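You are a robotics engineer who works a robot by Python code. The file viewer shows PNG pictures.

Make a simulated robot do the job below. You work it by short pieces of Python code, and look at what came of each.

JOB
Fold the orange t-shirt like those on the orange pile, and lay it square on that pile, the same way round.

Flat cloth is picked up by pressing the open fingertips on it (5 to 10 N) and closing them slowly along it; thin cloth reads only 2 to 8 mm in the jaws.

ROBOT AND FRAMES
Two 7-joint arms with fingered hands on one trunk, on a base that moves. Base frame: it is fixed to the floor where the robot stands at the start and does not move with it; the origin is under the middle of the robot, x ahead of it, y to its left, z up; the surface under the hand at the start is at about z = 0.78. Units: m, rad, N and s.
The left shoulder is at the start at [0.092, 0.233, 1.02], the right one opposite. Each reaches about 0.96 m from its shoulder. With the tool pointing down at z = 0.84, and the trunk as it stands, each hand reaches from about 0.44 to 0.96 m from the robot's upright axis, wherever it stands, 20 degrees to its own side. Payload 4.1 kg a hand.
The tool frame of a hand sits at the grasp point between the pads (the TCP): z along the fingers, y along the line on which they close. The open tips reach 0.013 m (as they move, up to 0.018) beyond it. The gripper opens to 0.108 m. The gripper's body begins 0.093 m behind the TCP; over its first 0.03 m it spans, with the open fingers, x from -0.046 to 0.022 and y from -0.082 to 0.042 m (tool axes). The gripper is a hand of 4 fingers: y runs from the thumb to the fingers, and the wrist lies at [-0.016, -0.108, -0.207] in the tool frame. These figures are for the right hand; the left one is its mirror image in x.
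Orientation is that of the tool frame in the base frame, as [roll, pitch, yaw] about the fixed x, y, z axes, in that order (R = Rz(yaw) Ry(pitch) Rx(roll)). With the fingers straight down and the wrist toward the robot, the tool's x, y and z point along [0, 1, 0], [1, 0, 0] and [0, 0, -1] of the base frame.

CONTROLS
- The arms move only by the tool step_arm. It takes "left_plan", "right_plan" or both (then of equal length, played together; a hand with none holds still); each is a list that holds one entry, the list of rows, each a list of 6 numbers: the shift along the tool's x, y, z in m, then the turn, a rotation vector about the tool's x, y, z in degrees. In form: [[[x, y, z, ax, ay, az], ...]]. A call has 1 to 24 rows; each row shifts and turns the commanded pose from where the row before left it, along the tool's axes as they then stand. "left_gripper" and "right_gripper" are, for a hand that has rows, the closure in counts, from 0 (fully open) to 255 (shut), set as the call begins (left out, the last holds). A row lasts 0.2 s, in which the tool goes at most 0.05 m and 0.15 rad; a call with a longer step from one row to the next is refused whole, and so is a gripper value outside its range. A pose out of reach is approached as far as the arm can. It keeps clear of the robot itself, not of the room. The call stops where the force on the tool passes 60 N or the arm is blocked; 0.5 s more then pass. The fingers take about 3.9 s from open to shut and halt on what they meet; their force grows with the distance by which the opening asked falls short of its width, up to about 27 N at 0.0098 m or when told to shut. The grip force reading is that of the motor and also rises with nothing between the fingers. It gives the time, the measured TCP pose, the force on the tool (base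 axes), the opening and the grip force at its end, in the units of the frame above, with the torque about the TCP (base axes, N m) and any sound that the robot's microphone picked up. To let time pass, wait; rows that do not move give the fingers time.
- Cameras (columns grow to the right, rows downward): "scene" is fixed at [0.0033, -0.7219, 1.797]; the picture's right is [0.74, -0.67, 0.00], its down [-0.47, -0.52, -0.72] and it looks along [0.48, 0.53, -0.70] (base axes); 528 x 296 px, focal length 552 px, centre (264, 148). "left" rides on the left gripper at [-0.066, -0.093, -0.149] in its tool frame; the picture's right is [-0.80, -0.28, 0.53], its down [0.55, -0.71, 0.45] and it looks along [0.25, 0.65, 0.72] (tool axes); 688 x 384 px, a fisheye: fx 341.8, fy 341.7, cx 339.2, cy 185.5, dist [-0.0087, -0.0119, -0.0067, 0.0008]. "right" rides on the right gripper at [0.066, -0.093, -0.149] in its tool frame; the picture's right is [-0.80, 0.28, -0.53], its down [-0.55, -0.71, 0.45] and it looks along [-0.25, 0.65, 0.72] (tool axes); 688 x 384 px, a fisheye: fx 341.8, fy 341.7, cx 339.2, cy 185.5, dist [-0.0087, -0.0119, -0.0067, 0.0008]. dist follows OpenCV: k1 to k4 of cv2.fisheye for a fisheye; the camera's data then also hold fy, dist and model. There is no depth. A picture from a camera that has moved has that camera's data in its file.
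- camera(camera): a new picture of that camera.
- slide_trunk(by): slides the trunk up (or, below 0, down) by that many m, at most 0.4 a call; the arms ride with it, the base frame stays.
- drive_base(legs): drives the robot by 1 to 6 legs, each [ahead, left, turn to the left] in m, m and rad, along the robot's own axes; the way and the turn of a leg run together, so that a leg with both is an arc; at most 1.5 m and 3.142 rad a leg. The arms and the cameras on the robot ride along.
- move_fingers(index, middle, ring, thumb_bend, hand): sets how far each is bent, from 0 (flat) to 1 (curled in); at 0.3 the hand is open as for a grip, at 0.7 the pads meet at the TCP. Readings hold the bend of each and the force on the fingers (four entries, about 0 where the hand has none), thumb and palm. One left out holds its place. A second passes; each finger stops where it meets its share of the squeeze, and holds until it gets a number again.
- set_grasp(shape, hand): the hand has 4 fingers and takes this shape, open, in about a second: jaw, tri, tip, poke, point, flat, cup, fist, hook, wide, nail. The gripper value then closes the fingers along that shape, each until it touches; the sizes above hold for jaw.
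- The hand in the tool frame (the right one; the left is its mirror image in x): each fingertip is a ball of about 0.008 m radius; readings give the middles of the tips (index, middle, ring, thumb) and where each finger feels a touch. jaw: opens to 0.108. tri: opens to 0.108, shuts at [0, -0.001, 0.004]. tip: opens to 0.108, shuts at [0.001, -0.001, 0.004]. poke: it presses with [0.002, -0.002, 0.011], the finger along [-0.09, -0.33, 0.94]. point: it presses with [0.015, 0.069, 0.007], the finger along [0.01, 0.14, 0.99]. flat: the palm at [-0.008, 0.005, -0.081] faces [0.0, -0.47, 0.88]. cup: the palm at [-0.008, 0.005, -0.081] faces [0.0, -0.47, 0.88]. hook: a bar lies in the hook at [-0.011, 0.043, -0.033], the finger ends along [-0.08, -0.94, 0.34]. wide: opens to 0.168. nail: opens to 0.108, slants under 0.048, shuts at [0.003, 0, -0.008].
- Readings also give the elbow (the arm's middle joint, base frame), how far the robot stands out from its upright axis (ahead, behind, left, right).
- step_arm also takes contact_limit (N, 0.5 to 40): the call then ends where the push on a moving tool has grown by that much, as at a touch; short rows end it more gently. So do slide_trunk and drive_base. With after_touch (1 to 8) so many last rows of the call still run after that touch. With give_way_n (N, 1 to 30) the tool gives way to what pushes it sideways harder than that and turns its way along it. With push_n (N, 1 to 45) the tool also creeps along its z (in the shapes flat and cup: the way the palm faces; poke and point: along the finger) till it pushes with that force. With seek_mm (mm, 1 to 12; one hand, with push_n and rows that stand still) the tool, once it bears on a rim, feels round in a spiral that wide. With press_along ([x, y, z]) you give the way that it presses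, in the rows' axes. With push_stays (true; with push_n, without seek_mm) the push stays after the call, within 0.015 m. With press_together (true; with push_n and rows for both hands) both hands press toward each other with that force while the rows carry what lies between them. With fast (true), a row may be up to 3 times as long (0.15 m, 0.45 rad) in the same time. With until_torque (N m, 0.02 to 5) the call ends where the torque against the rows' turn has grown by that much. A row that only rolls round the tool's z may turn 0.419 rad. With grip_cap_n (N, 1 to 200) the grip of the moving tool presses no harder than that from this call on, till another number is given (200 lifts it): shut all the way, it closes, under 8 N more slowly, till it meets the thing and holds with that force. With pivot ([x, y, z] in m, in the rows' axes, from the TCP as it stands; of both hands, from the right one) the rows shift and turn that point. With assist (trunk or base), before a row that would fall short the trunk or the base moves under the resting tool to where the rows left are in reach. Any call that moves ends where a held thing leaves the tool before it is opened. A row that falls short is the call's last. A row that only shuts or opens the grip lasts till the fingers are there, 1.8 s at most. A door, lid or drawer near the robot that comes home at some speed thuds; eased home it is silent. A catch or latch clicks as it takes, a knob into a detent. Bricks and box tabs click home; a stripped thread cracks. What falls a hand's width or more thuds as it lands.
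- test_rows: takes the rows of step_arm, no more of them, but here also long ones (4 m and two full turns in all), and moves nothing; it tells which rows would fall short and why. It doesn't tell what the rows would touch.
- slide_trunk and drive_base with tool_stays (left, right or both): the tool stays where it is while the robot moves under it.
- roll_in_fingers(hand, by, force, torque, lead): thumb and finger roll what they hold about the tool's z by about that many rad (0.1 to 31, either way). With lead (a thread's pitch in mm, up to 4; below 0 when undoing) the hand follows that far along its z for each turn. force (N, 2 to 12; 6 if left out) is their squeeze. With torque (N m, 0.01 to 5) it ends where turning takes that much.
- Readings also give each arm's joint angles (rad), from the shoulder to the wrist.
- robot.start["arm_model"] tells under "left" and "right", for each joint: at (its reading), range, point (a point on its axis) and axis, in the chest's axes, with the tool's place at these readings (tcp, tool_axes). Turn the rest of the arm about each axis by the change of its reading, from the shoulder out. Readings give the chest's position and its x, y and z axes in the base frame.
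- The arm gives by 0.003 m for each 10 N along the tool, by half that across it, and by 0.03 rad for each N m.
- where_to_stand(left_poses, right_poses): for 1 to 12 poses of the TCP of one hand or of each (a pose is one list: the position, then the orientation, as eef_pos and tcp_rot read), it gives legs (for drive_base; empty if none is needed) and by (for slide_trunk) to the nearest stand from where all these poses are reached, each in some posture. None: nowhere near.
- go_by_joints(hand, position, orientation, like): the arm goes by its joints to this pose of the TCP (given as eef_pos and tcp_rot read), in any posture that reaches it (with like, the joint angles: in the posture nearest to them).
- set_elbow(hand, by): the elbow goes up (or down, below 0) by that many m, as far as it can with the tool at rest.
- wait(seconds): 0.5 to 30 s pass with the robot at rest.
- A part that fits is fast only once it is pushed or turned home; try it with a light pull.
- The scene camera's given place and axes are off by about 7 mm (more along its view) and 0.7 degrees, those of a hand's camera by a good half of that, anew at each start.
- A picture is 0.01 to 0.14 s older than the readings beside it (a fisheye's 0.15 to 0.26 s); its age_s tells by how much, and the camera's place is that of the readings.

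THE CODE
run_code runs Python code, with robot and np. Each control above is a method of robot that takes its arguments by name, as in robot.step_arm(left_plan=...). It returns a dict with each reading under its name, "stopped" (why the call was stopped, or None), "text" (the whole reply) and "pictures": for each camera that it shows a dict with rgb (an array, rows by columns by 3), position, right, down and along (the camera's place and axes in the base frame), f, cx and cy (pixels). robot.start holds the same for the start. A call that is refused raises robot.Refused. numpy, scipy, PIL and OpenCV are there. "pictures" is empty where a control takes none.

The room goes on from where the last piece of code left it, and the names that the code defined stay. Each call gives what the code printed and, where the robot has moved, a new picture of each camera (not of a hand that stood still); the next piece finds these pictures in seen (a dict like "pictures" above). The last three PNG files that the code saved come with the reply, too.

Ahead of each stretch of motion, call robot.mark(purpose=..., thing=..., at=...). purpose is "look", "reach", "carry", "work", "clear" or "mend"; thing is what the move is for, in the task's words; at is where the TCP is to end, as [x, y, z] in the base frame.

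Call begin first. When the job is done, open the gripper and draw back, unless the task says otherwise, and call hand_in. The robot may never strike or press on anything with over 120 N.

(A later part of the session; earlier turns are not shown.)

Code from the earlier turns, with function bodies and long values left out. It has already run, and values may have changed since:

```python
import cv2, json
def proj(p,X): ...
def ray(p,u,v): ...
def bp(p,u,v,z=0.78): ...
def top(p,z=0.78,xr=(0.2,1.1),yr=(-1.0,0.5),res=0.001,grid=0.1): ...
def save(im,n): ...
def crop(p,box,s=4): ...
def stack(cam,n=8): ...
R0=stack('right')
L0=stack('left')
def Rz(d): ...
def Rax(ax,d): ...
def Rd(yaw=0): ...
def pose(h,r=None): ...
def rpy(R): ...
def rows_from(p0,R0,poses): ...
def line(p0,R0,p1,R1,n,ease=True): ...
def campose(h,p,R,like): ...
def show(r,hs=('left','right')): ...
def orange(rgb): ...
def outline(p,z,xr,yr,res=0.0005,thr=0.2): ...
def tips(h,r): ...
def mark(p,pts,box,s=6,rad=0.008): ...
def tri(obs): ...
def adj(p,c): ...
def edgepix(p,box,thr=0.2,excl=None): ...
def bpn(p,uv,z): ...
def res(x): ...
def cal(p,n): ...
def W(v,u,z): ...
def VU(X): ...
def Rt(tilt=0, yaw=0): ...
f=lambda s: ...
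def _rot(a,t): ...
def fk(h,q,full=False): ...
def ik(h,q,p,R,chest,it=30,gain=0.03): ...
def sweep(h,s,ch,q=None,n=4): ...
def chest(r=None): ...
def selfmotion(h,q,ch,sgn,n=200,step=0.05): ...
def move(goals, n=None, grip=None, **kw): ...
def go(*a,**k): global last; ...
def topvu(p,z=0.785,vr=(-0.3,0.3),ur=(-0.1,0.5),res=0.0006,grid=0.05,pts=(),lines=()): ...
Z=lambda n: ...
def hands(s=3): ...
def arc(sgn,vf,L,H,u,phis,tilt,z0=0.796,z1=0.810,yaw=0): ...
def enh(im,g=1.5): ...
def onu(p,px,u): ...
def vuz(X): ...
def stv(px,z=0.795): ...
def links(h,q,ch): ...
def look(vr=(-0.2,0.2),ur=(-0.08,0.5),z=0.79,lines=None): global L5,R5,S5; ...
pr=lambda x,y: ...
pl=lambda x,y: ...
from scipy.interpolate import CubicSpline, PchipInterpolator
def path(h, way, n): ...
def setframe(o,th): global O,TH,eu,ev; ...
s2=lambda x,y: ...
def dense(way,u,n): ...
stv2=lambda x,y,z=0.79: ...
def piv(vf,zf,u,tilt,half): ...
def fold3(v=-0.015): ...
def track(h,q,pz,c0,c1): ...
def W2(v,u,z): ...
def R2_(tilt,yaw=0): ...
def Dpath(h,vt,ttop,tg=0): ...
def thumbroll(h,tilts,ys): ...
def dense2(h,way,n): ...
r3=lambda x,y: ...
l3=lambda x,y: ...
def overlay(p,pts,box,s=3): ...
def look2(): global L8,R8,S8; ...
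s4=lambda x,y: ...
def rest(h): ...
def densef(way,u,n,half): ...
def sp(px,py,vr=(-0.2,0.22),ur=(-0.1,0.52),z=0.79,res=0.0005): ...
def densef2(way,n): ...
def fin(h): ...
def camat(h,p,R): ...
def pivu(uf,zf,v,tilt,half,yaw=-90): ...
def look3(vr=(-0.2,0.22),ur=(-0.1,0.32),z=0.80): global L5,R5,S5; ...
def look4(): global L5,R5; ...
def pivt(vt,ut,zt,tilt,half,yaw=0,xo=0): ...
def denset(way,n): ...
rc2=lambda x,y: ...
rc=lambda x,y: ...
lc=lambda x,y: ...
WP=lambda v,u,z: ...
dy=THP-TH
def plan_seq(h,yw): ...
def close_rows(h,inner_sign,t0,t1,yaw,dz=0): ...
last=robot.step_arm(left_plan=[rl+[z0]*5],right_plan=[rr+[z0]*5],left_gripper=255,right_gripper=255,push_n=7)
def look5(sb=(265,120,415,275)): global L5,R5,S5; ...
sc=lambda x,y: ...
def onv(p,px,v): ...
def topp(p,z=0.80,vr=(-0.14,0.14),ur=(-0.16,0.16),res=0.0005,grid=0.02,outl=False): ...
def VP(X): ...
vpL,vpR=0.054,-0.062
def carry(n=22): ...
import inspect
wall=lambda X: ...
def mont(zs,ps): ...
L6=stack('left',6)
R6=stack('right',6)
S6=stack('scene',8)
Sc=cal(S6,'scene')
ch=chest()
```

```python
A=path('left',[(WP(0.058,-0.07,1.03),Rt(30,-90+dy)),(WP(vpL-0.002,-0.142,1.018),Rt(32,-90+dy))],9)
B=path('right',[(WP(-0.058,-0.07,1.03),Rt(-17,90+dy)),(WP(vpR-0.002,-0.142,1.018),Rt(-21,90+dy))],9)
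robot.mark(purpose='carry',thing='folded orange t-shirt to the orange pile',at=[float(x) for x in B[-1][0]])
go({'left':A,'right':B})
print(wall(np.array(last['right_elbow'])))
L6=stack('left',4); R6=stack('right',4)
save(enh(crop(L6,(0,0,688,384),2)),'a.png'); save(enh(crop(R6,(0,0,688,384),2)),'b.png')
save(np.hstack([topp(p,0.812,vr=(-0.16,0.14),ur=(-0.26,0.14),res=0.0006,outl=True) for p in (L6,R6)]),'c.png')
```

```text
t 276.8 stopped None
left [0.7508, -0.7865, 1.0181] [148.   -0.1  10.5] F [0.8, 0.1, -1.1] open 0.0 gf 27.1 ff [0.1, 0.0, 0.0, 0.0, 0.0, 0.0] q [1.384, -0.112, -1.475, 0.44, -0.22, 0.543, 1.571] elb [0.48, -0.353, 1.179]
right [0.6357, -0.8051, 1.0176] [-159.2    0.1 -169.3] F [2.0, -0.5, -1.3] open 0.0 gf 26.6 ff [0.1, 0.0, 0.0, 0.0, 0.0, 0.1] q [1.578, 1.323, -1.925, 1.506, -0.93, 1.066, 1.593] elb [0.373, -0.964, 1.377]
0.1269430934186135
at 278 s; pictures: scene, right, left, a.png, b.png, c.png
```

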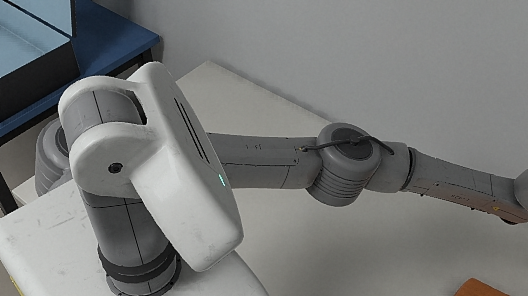

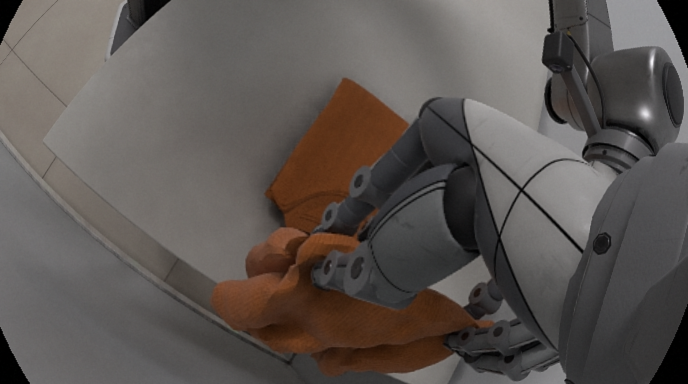

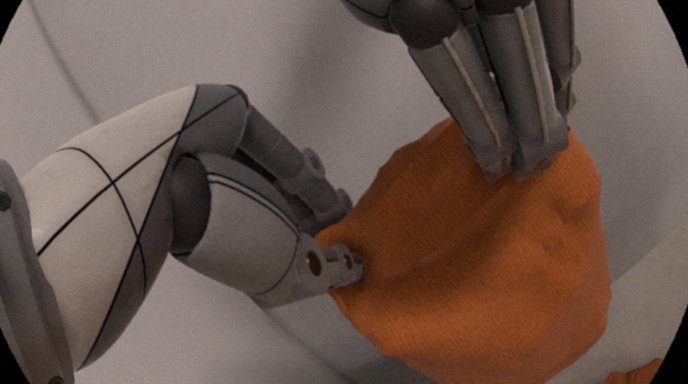

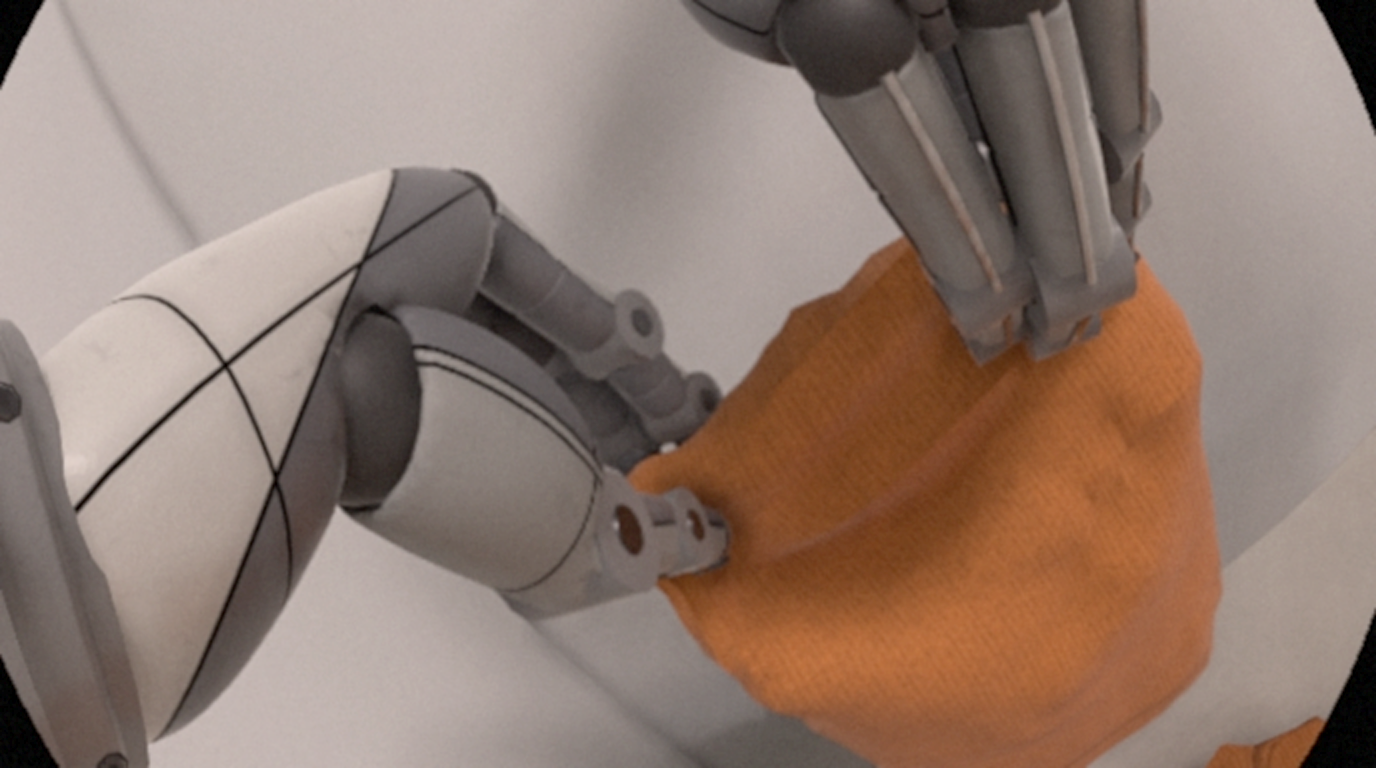

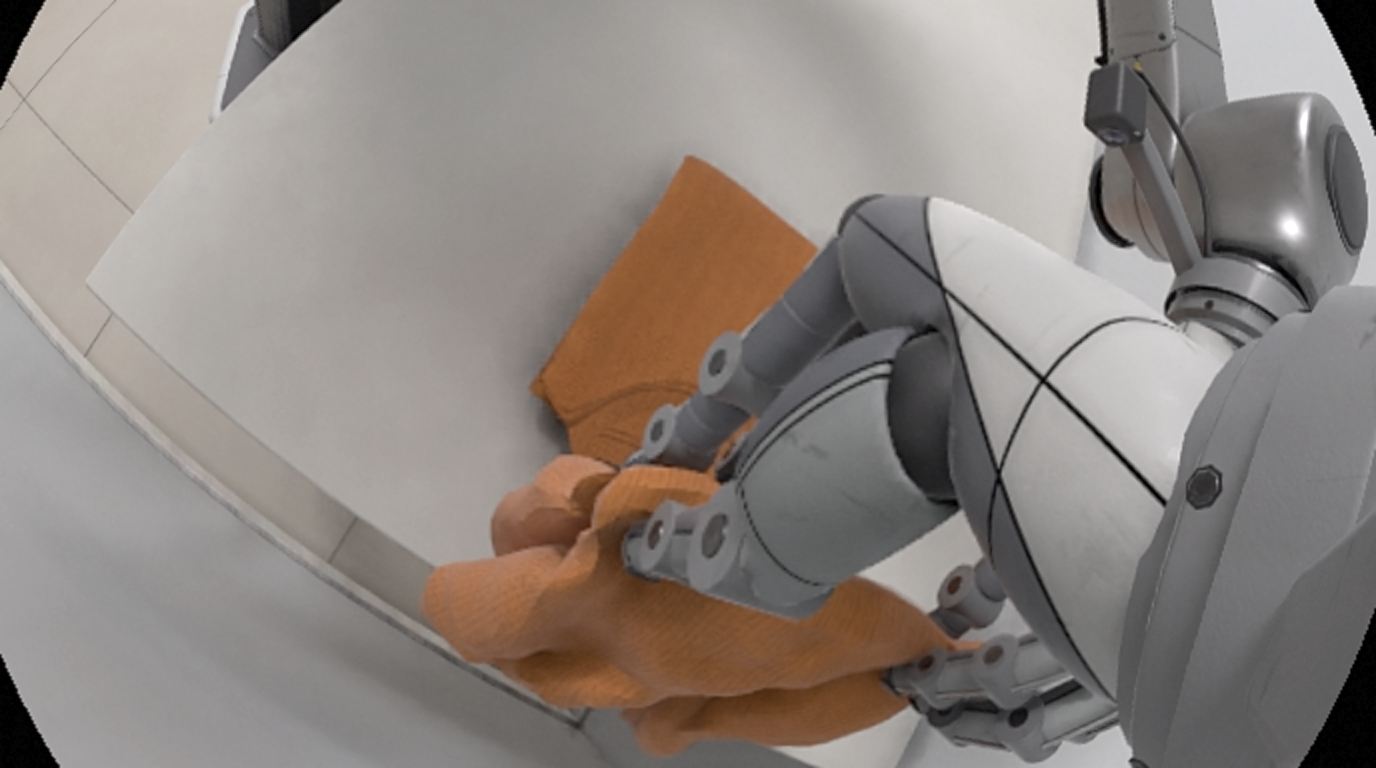

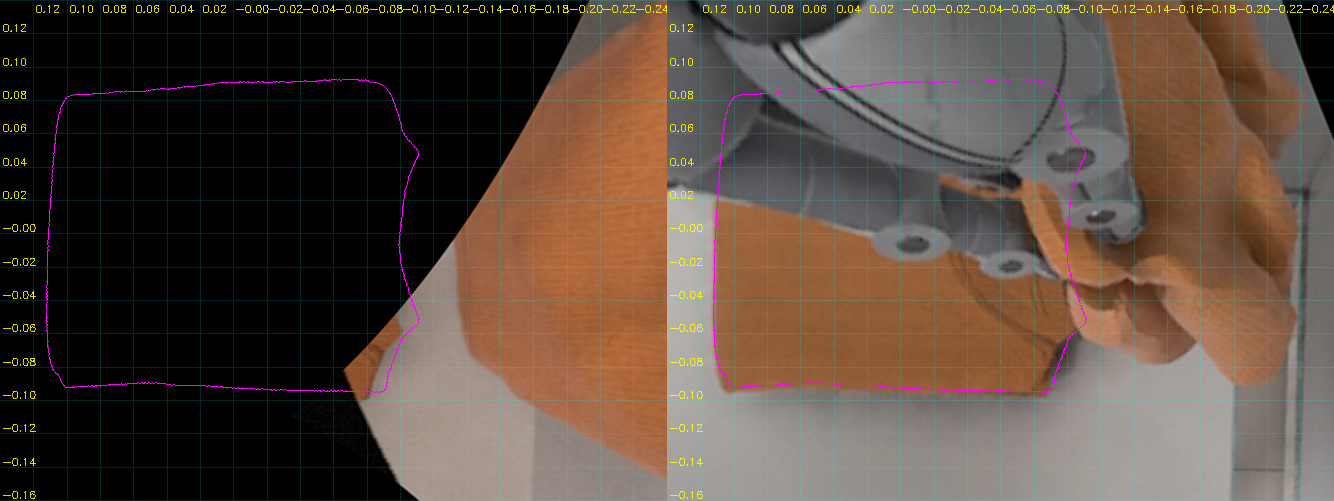

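```python
def densep(way,n):
    a=np.array(way,float); d=np.linalg.norm(np.diff(a[:,:3],axis=0),axis=1)+0.0015*np.abs(np.diff(a[:,3]))+0.0015*np.abs(np.diff(a[:,4]))+1e-4
    s=np.r_[0,np.cumsum(d)]; s/=s[-1]; f=PchipInterpolator(s,a); o=[]
    for i in range(1,n+1):
        t=i/n; t=min(1,0.7*t+0.3*(3*t*t-2*t**3)); v,u,z,tl,yw=f(t); o.append((WP(v,u,z),Rt(tl,yw+dy)))
    return o
def vuzp(h): p,_=pose(h); return np.round(np.r_[VP(p),p[2]],4)
UZ=[(-0.142,1.018),(-0.11,1.010),(-0.07,0.996),(-0.02,0.964),(0.025,0.918),(0.06,0.872),(0.080,0.834)]
TL=[32,32,33,35,38,42,45]; TR=[-21,-21,-22,-24,-28,-32,-35]
wl=[(0.052+0.002*i/6,u,z,t,-90) for i,((u,z),t) in enumerate(zip(UZ,TL))]; wr=[(-0.064,u,z,t,90) for (u,z),t in zip(UZ,TR)]
A=densep(wl,24); B=densep(wr,24)
print(robot.test_rows(**move({'left':A,'right':B}))['text'][:900])
ch=chest()
for h,G in (('left',A),('right',B)):
    q=np.array(last[h+'_joint angles'])
    for i,(p,R) in enumerate(G):
        q,e,m,el=ik(h,q,p,R,ch,it=12,gain=0)
        if i%6==5:
            lk=links(h,q,ch); print(h,i,np.round(q,2),round(e,4),{k:np.round(v,3) for k,v in lk.items() if k!='ax6'})
```

```text
every row is in reach
left fingertips at the last pose, as now bent (base frame): [[0.702, -0.576, 0.837], [0.717, -0.574, 0.837], [0.737, -0.561, 0.836], [0.707, -0.56, 0.825]]
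right fingertips at the last pose, as now bent (base frame): [[0.586, -0.589, 0.827], [0.608, -0.585, 0.827], [0.622, -0.583, 0.834], [0.597, -0.602, 0.839]]
left 5 [ 1.28  0.13 -1.44  0.82 -0.33  0.41  1.59] 0.0 {'j6': array([ 0.716, -0.517,  1.114]), 'fore': array([ 0.713, -0.494,  1.052]), 'j5': array([ 0.589, -0.321,  1.122]), 'elb': array([ 0.507, -0.258,  1.159])}
left 11 [ 1.09  0.27 -1.35  0.99 -0.37  0.41  1.45] 0.0 {'j6': array([ 0.703, -0.443,  1.056]), 'fore': array([ 0.692, -0.425,  0.994]), 'j5': array([ 0.57 , -0.251,  1.065]), 'elb': array([ 0.49 , -0.189,  1.109])}
left 17 [ 0.89  0.29 -1.22  0.97 -0.36  0.53  1.22] 0.0 {'j6': array([ 0.692, -0.382,  0.977]), 'fore': array([ 0.668, -0.373,  0.917]), 'j5': array([ 0.531, -0.214,  0.996]), 'elb': array([ 0.45 , -0.161,  1.049])}
left 23 [ 0.78  0.23 -1.14  0.81 -0.3   0.7   1.01] 0.0 {'j6': array([ 0.686, -0.344,  0.904]), 'fore': array([ 0.651, -0.343,  0.849]), 'j5': array([ 0.501, -0.209,  0.949]), 'elb': array([ 0.42 , -0.171,  1.013])}
right 5 [ 1.6   1.23 -1.95  1.6  -0.99  0.97  1.77] 0.0 {'j6': array([ 0.643, -0.76 ,  1.231]), 'fore': array([ 0.667, -0.819,  1.214]), 'j5': array([ 0.502, -0.92 ,  1.327]), 'elb': array([ 0.405, -0.944,  1.373])}
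right 11 [ 1.6   1.06 -2.    1.64 -1.11  0.84  2.01] 0.0 {'j6': array([ 0.628, -0.679,  1.184]), 'fore': array([ 0.666, -0.731,  1.172]), 'j5': array([ 0.536, -0.857,  1.305]), 'elb': array([ 0.45 , -0.898,  1.361])}
right 17 [ 1.6   0.83 -2.08  1.6  -1.24  0.74  2.25] 0.0 {'j6': array([ 0.614, -0.605,  1.123]), 'fore': array([ 0.664, -0.647,  1.117]), 'j5': array([ 0.569, -0.781,  1.27 ]), 'elb': array([ 0.496, -0.829,  1.338])}
right 23 [ 1.57  0.64 -2.14  1.51 -1.33  0.71  2.41] 0.0 {'j6': array([ 0.605, -0.555,  1.066]), 'fore': array([ 0.661, -0.59 ,  1.064]), 'j5': array([ 0.585, -0.72 ,  1.231]), 'elb': array([ 0.521, -0.77 ,  1.305])}
at 278 s; pictures: scene
```

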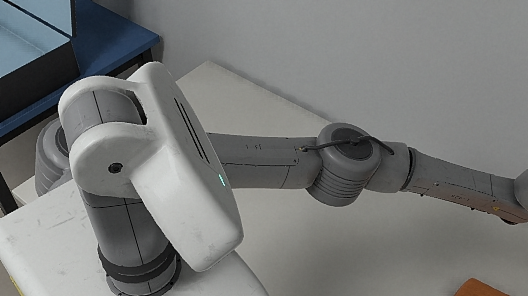

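```python
TL=[32,32,32,33,34,35,36]; TR=[-21,-21,-22,-24,-27,-30,-32]
wl=[(0.052+0.002*i/6,u,z,t,-90) for i,((u,z),t) in enumerate(zip(UZ,TL))]; wr=[(-0.064,u,z,t,90) for (u,z),t in zip(UZ,TR)]
A=densep(wl,26); B=densep(wr,26); k=18
print(VP(A[k-1][0]),A[k-1][0][2])
robot.mark(purpose='carry',thing='folded orange t-shirt, laid on the orange pile',at=[float(x) for x in B[-1][0]])
go({'left':A[:k],'right':B[:k]})
def lookp(z=0.815,n=4):
    global L6,R6,S6
    L6=stack('left',n); R6=stack('right',n); S6=stack('scene',n)
    save(enh(crop(L6,(0,0,688,384),2)),'a.png'); save(enh(crop(R6,(0,0,688,384),2)),'b.png')
    save(np.hstack([topp(p,z,vr=(-0.14,0.14),ur=(-0.17,0.16),res=0.0005,outl=True) for p in (L6,R6)]),'c.png')
lookp()
```

```text
[0.0534 0.0358] 0.9051716741626198
t 282.9 stopped None
left [0.7164, -0.6071, 0.9059] [145.9   0.   10.3] F [1.4, -0.9, -0.4] open 0.0 gf 27.1 ff [0.1, 0.1, 0.1, 0.1, 0.0, 0.0] q [1.03, 0.34, -1.389, 1.059, -0.312, 0.407, 1.353] elb [0.476, -0.153, 1.094]
right [0.6024, -0.6302, 0.9047] [-152.3   -0.2 -169.6] F [1.7, -1.7, 1.4] open 0.0 gf 26.7 ff [0.0, 0.0, 0.1, 0.1, 0.0, 0.0] q [1.592, 0.906, -2.047, 1.632, -1.204, 0.757, 2.18] elb [0.479, -0.852, 1.344]
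at 283 s; pictures: scene, right, left, a.png, b.png, c.png
```

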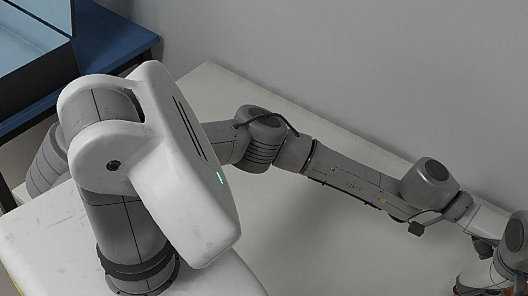

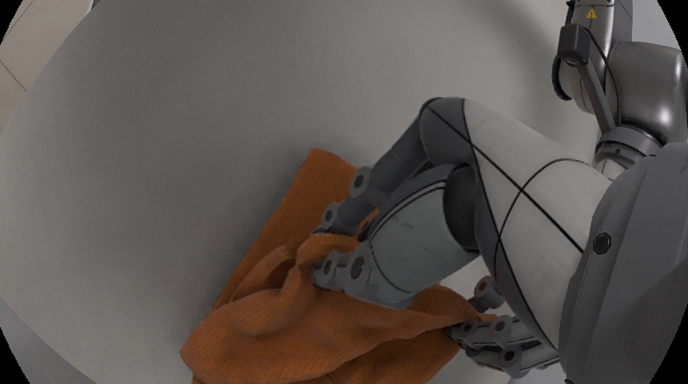

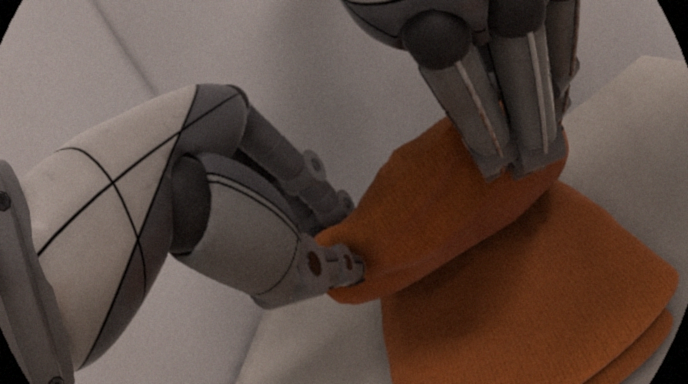

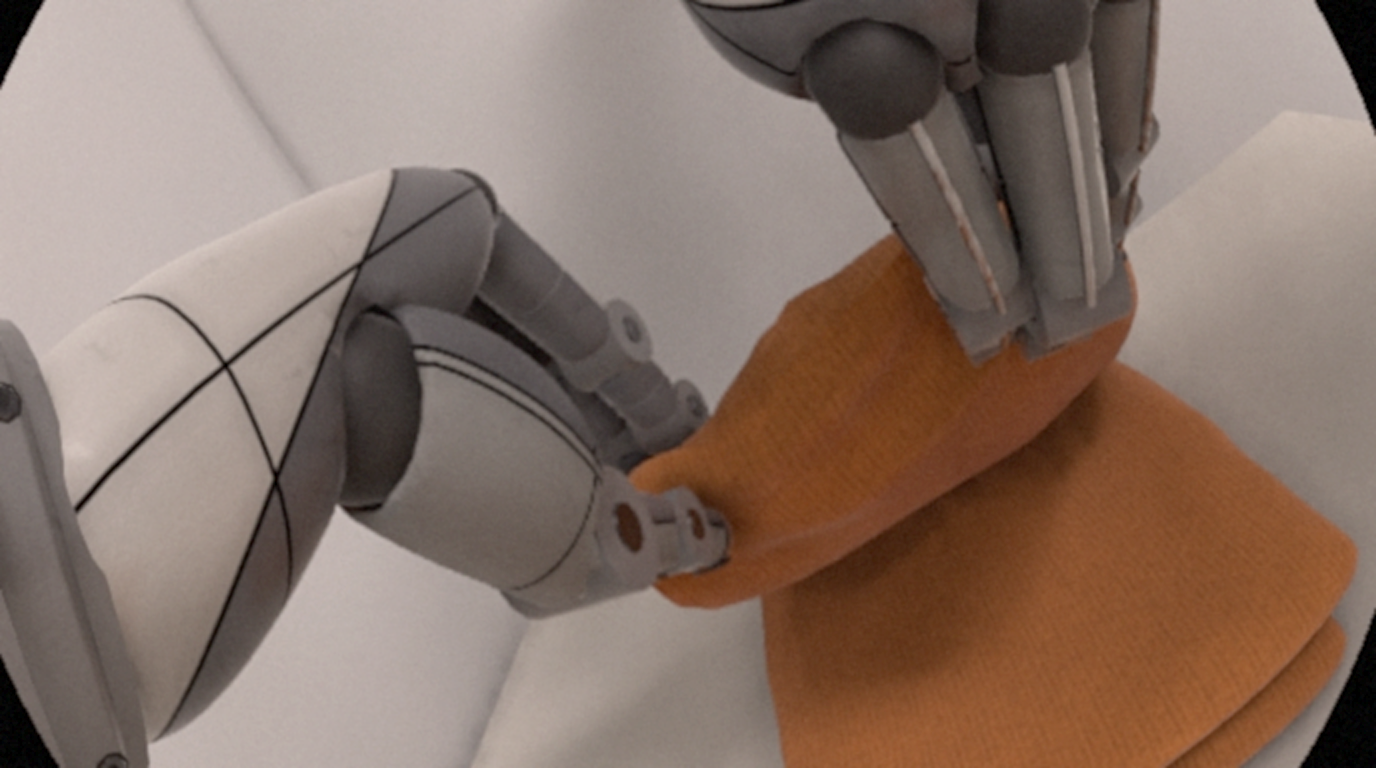

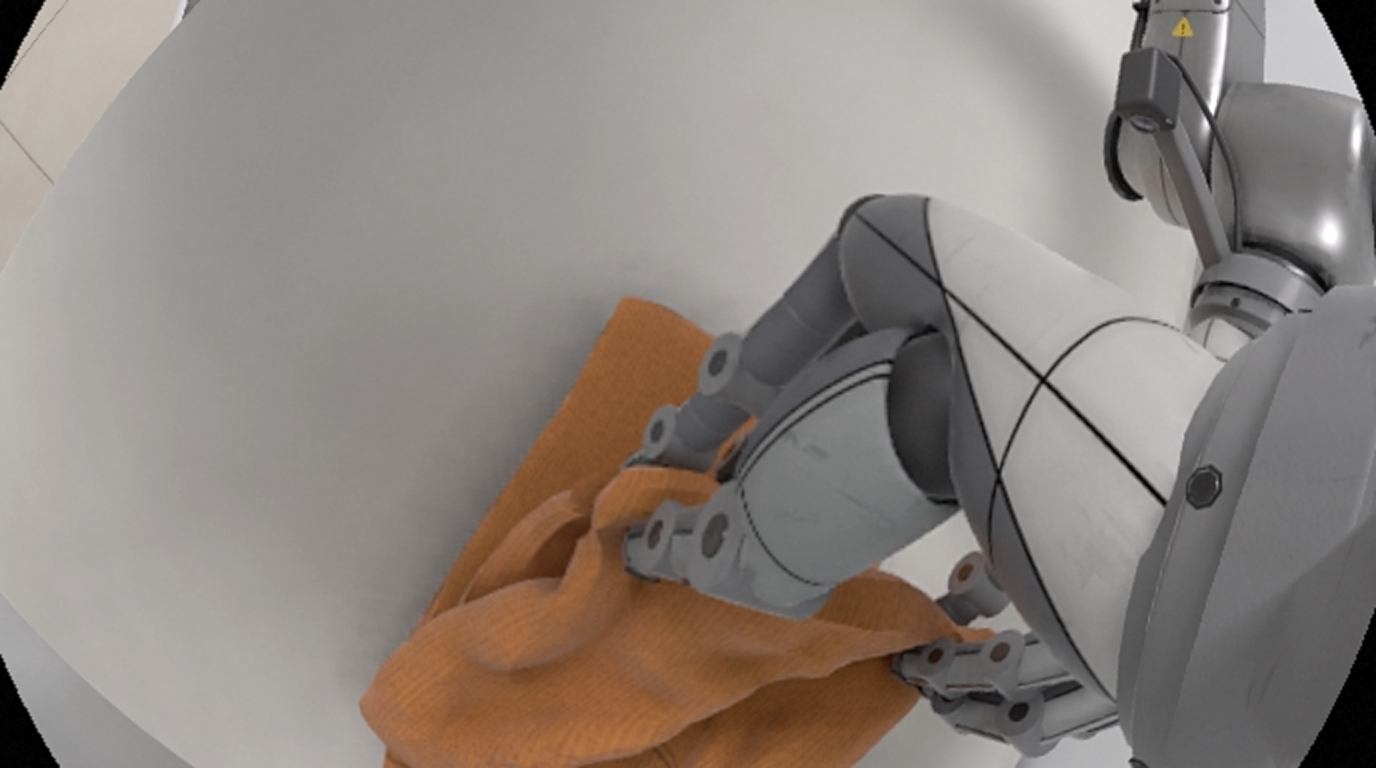

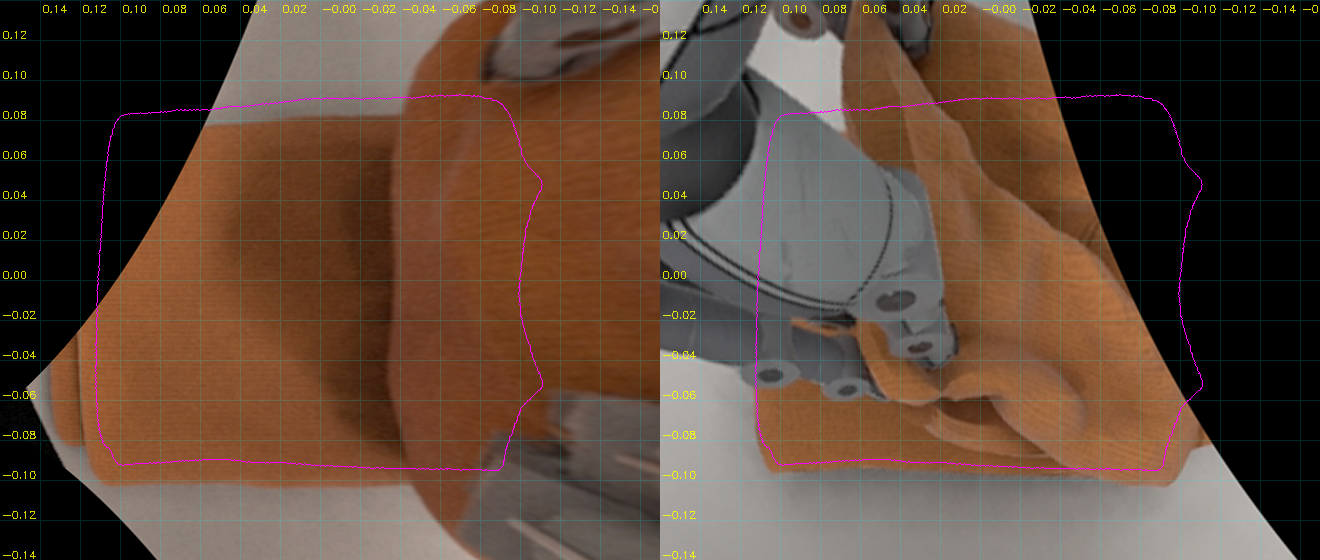

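```python
A=densep([(*vuzp('left'),34.1,-90),(0.056,0.066,0.872,35,-90),(0.057,0.085,0.841,36,-90)],8)
B=densep([(*vuzp('right'),-27.7,90),(-0.062,0.066,0.872,-30,90),(-0.061,0.085,0.841,-32,90)],8)
go({'left':A,'right':B})
lookp(0.82)
```

```text
t 285.7 stopped None
left [0.7124, -0.5612, 0.8414] [144.    0.1  10.8] F [0.6, -0.7, -0.6] open 0.0 gf 27.0 ff [0.0, 0.0, 0.1, 0.0, 0.0, 0.0] q [0.883, 0.335, -1.314, 0.965, -0.291, 0.518, 1.171] elb [0.444, -0.14, 1.049]
right [0.5973, -0.5836, 0.8406] [-147.9    0.2 -169.5] F [1.5, -0.6, 0.9] open 0.0 gf 27.1 ff [0.0, 0.0, 0.0, 0.0, 0.1, 0.0] q [1.557, 0.682, -2.107, 1.531, -1.312, 0.695, 2.372] elb [0.514, -0.783, 1.308]
at 286 s; pictures: scene, right, left, a.png, b.png, c.png
```

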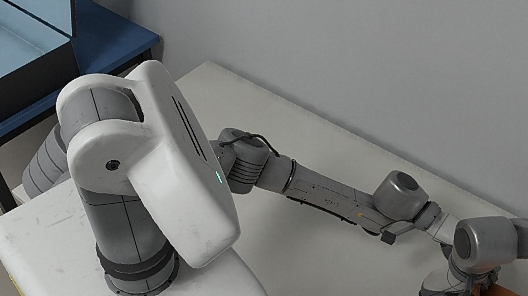

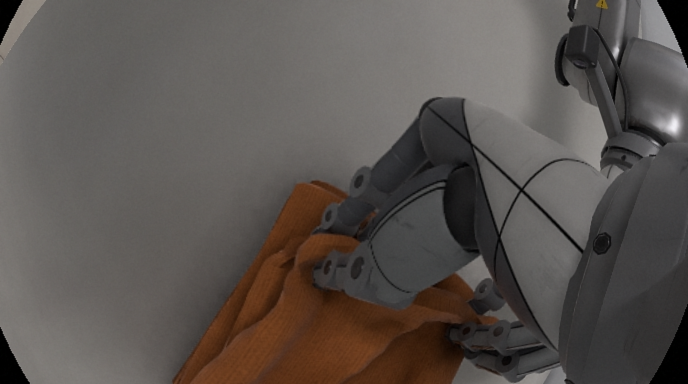

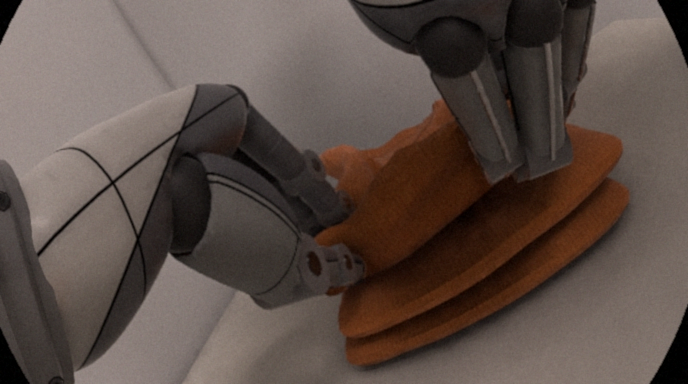

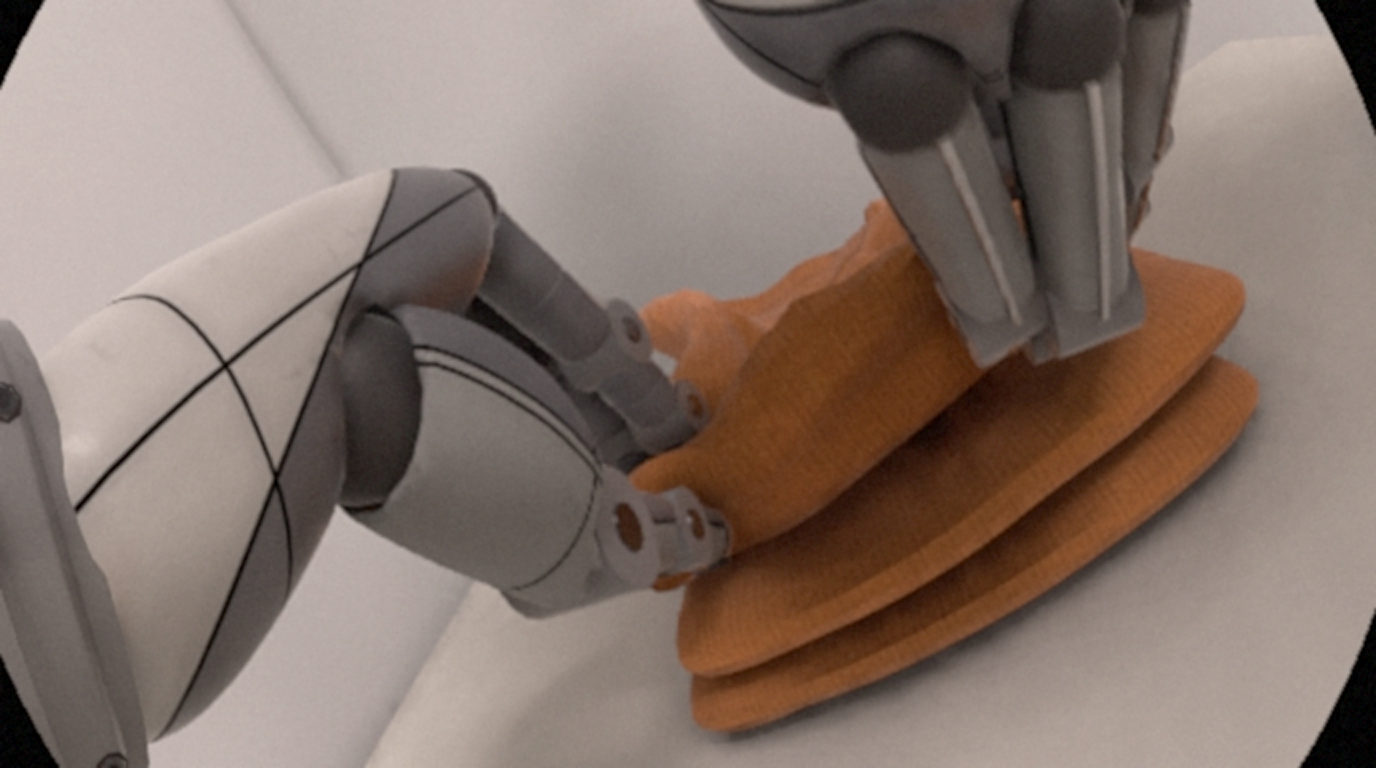

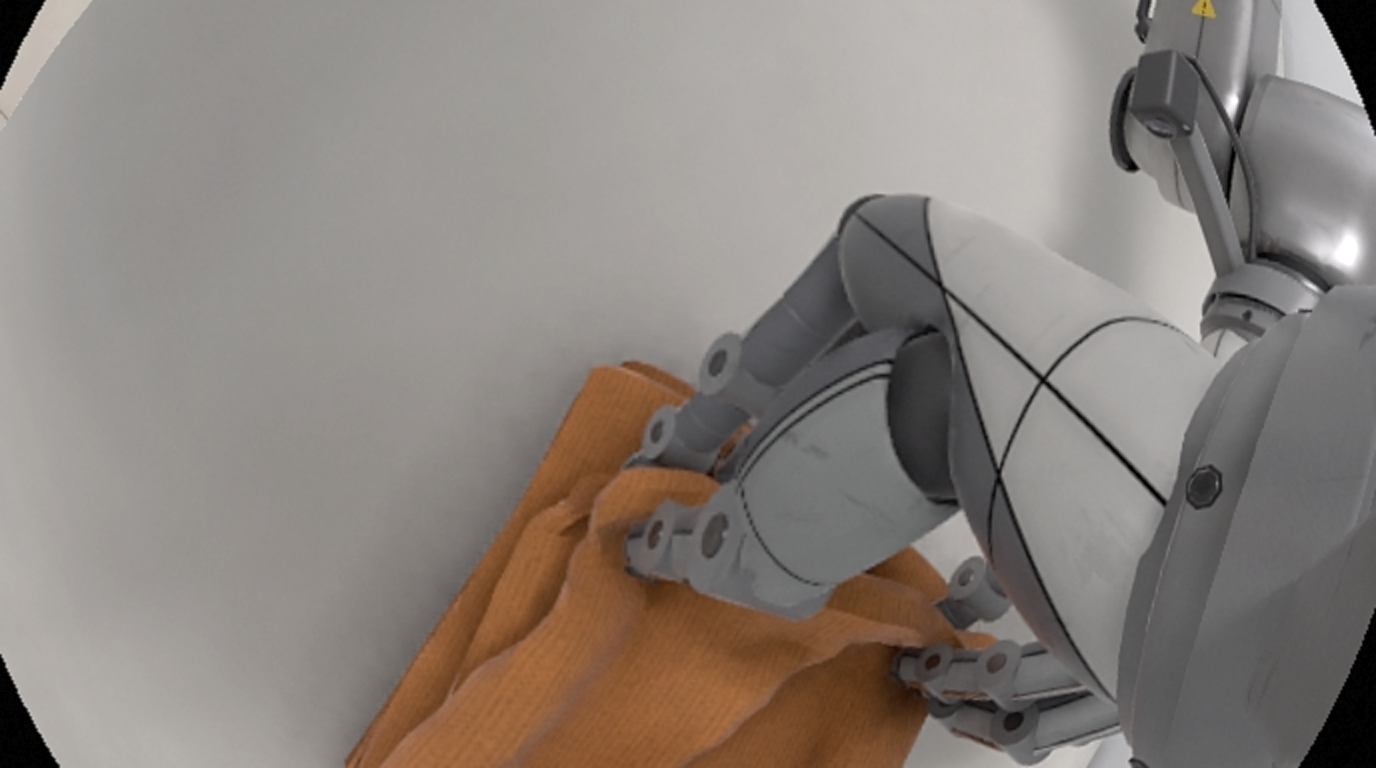

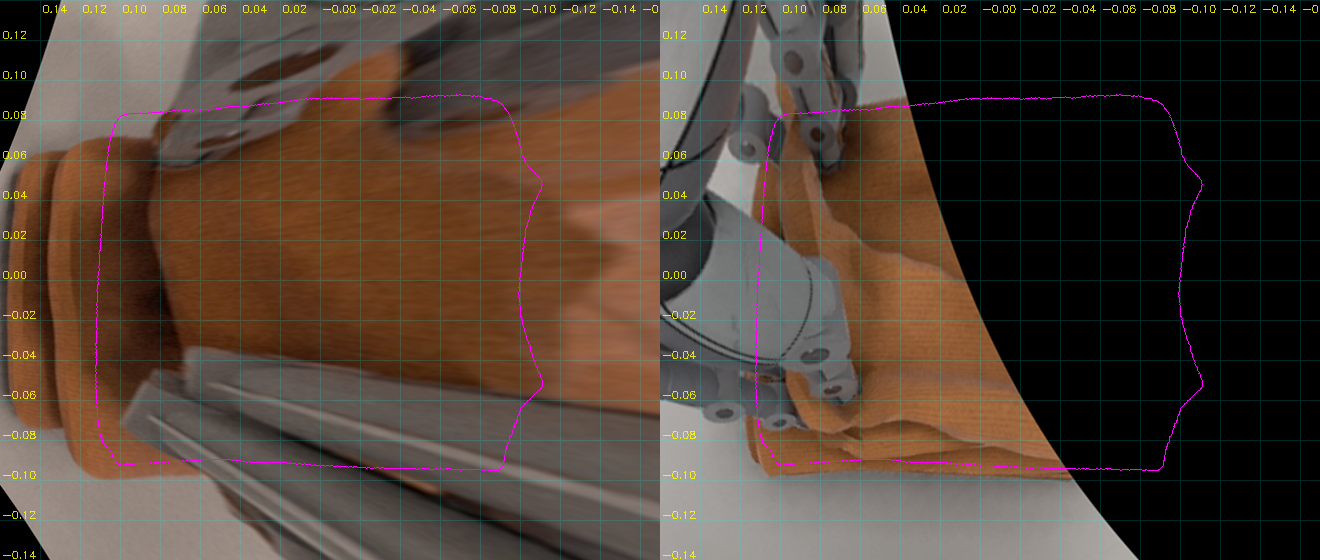

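```python
def preview(h,v,u,z,t,y,bg):
    c=camat(h,WP(v,u,z),Rt(t,y+dy)); im=np.ascontiguousarray(enh(bg['rgb']).copy())
    for zz,col in ((0.81,(255,0,255)),(0.84,(0,255,0))):
        X=np.array([WP(a,b,zz) for a,b in [(-.09,.11),(0,.11),(.09,.11),(.09,0),(.09,-.1),(0,-.1),(-.09,-.1),(-.09,0)]])
        cv2.polylines(im,[proj(c,X).astype(np.int32)],True,col,1)
    cv2.putText(im,str((h,v,u,z,t,y)),(5,15),0,0.5,(255,255,0),1); return im
ims=[preview('left',0.11,0.15,0.97,0,-90,L0),preview('left',0.10,0.14,0.99,-10,-70,L0),
     preview('right',-0.12,0.05,1.0,-15,40,R0),preview('right',-0.10,-0.05,1.0,-10,20,R0),preview('right',-0.05,0.0,1.03,-25,60,R0),preview('right',-0.15,0.10,0.98,-10,0,R0)]
save(np.vstack([np.hstack(ims[i:i+2]) for i in (0,2,4)]),'a.png')
```

```text
at 286 s; pictures: a.png
```

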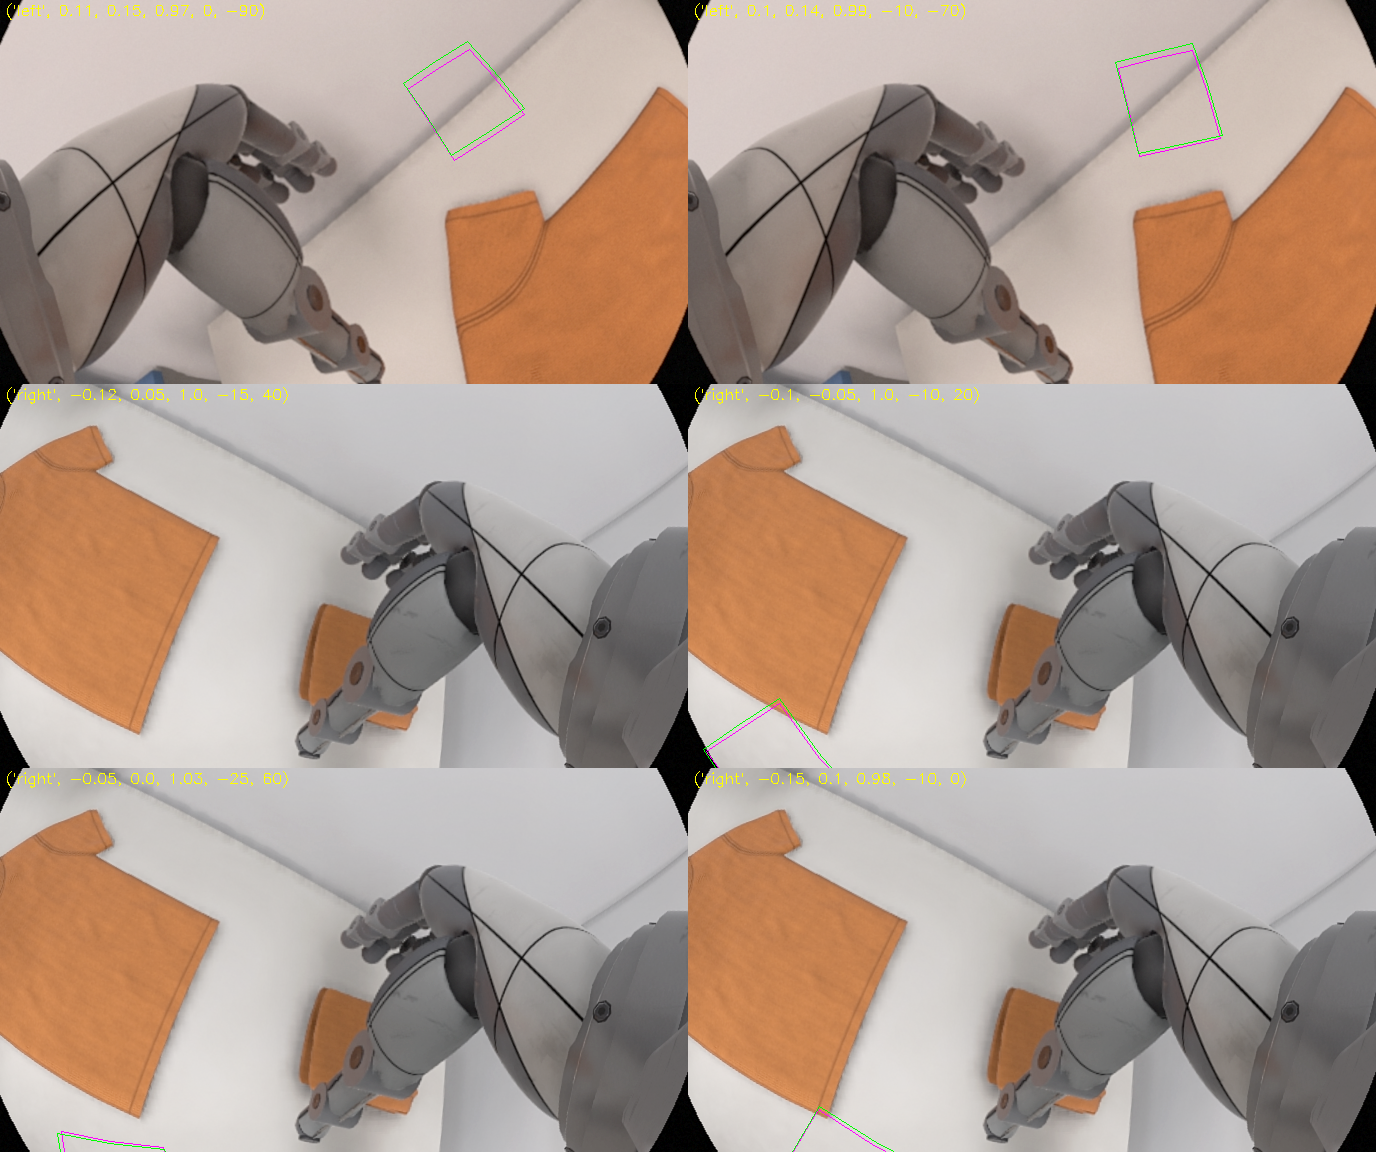

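```python
CAMT={}
for h,pic in (('left',L6),('right',R6)):
    p0,R0_=pose(h); d=dict(pic); d['position']=R0_.T@(np.array(pic['position'])-p0)
    for k in ('right','down','along'): d[k]=R0_.T@np.array(pic[k])
    CAMT[h]=d
def camat(h,p,R):
    d=dict(CAMT[h]); d['position']=p+R@d['position']
    for k in ('right','down','along'): d[k]=R@d[k]
    return d
ims=[preview('left',0.11,0.15,0.97,0,-90,L0),preview('left',0.10,0.14,0.99,-10,-70,L0),
     preview('right',-0.12,0.05,1.0,-15,40,R0),preview('right',-0.10,-0.05,1.0,-10,20,R0),preview('right',-0.02,-0.05,1.0,-20,40,R0),preview('right',-0.05,-0.10,0.98,-10,0,R0)]
save(np.vstack([np.hstack(ims[i:i+2]) for i in (0,2,4)]),'a.png')
```

```text
at 286 s; pictures: a.png
```

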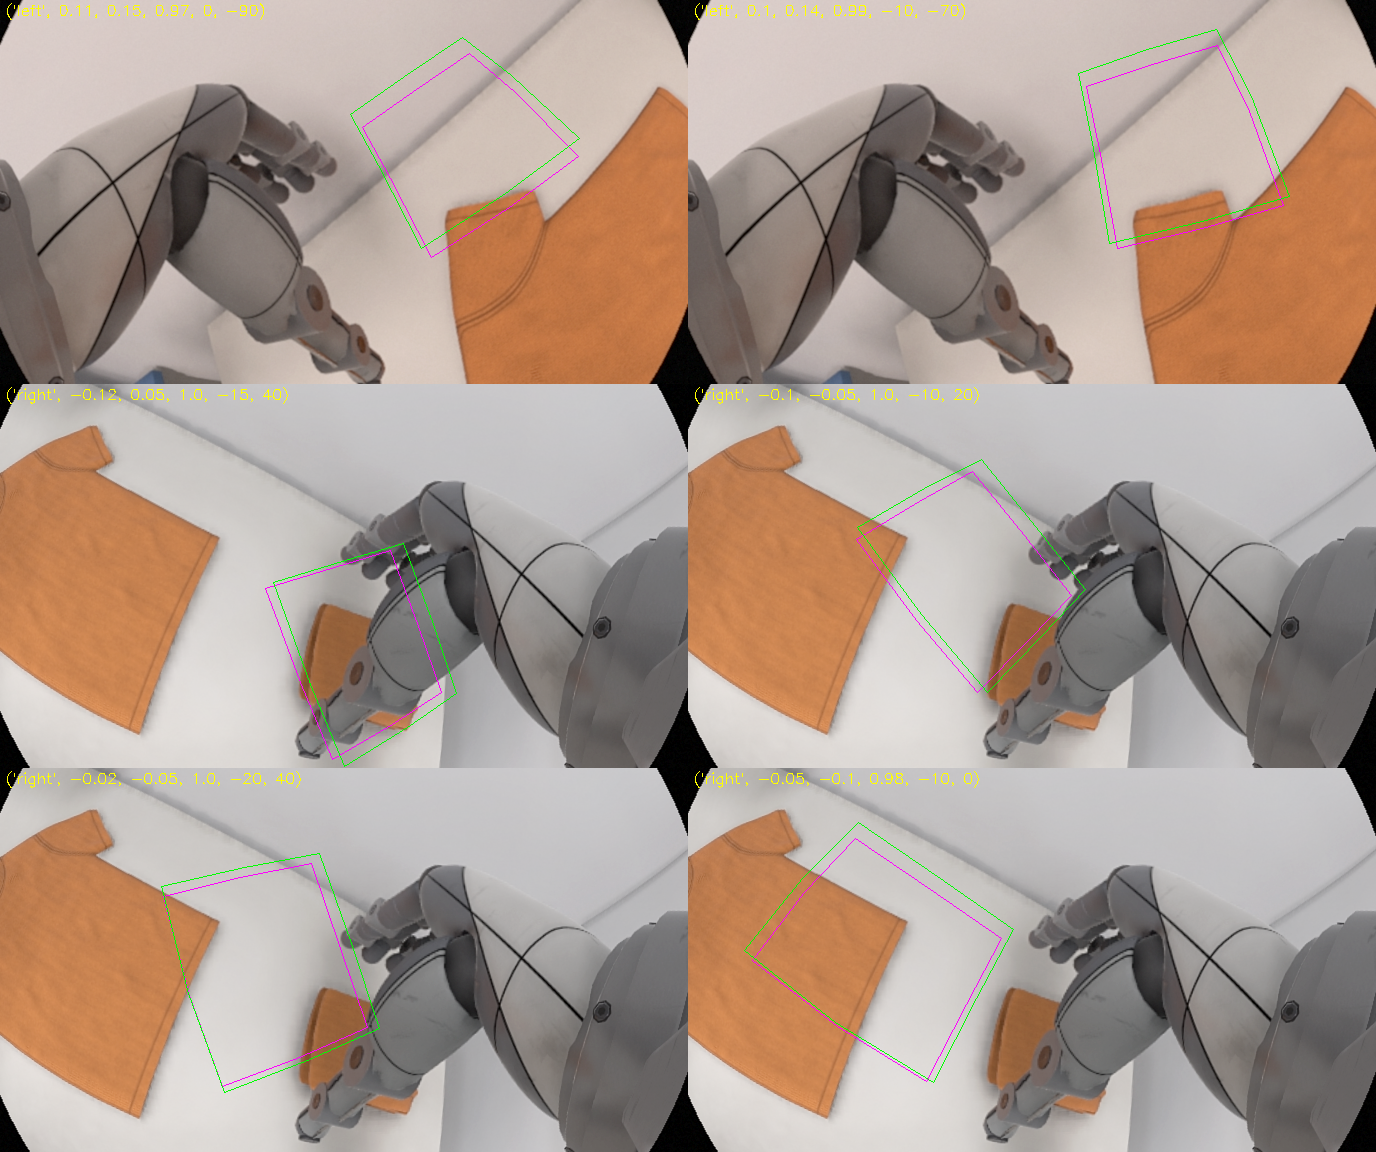

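```python
def pivp(v,u,z,tilt,yaw,off):
    R=Rt(tilt,yaw+dy); return (WP(v,u,z)-R@np.array(off),R)
def densed(way,n,digit,xo=0.0):
    # way rows: v,u,z (of that digit's tip), tilt, yaw, half-opening
    a=np.array(way,float); f=PchipInterpolator(np.linspace(0,1,len(a)),a); o=[]
    for i in range(1,n+1):
        v,u,z,tl,yw,hf=f(i/n); o.append(pivp(v,u,z,tl,yw,[xo,(hf if digit=='f' else -hf),0.004]))
    return o
def digit0(h,digit,hf):
    p,R=pose(h); X=p+R@np.array([0,(hf if digit=='f' else -hf),0.004]); return np.r_[VP(X),X[2]]
l0=digit0('left','f',0.008); r0=digit0('right','t',0.010); print(l0,r0)
wl=[(*l0,36,-90,0.008),(0.057,0.077,0.842,29,-90,0.016),(0.057,0.079,0.840,22,-90,0.025),(0.057,0.094,0.835,18,-90,0.026),(0.057,0.112,0.833,15,-90,0.026),(0.058,0.130,0.837,13,-90,0.026),(0.062,0.142,0.865,11,-90,0.026)]
wr=[(*r0,-32,90,0.010),(-0.061,0.075,0.842,-27,90,0.017),(-0.061,0.077,0.839,-22,90,0.025),(-0.063,0.092,0.834,-18,90,0.026),(-0.066,0.110,0.832,-15,90,0.026),(-0.069,0.128,0.837,-14,90,0.026),(-0.072,0.138,0.865,-14,90,0.026)]
A=densed(wl,20,'f'); B=densed(wr,20,'t')
print(robot.test_rows(**move({'left':A,'right':B}))['text'][:700])
for h,G in (('left',A),('right',B)):
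    q=np.array(last[h+'_joint angles'])
    for i,(p,R) in enumerate(G):
        q,e,m,el=ik(h,q,p,R,ch,it=12,gain=0)
        if i%5==4: print(h,i,np.round(q,2),round(e,4),round(m,2),np.round(links(h,q,ch)['fore'],3))
```

```text
[0.0569 0.076  0.8429] [-0.0605  0.0732  0.8425]
every row is in reach
left fingertips at the last pose, as now bent (base frame): [[0.694, -0.49, 0.86], [0.71, -0.488, 0.858], [0.73, -0.476, 0.863], [0.7, -0.47, 0.857]]
right fingertips at the last pose, as now bent (base frame): [[0.562, -0.507, 0.857], [0.585, -0.502, 0.858], [0.599, -0.502, 0.863], [0.574, -0.522, 0.862]]
left 4 [ 1.01  0.39 -1.5   1.01 -0.35  0.43  1.38] 0.0 0.79 [ 0.674 -0.335  0.92 ]
left 9 [ 1.11  0.44 -1.64  1.06 -0.38  0.39  1.52] 0.0 0.84 [ 0.682 -0.323  0.941]
left 14 [ 1.16  0.5  -1.72  1.13 -0.4   0.38  1.6 ] 0.0 0.85 [ 0.683 -0.303  0.956]
left 19 [ 1.26  0.57 -1.79  1.22 -0.42  0.37  1.7 ] 0.0 0.77 [ 0.692 -0.288  0.998]
right 4 [ 1.47  0.74 -2.02  1.51 -1.23  0.66  2.22] 0.0 0.54 [ 0.661 -0.623  1.057]
right 9 [ 1.4   0.76 -1.96  1.51 -1.16  0.63  2.13] 0.0 0.61 [ 0.655 -0.631  1.042]
right 14 [ 1.37  0.74 -1.92  1.53 -1.14  0.6   2.12] 0.0 0.64 [ 0.648 -0.618  1.037]
right 19 [ 1.44  0.75 -1.93  1.59 -1.15  0.6   2.2 ] 0.0 0.64 [ 0.644 -0.599  1.069]
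at 286 s; pictures: scene
```

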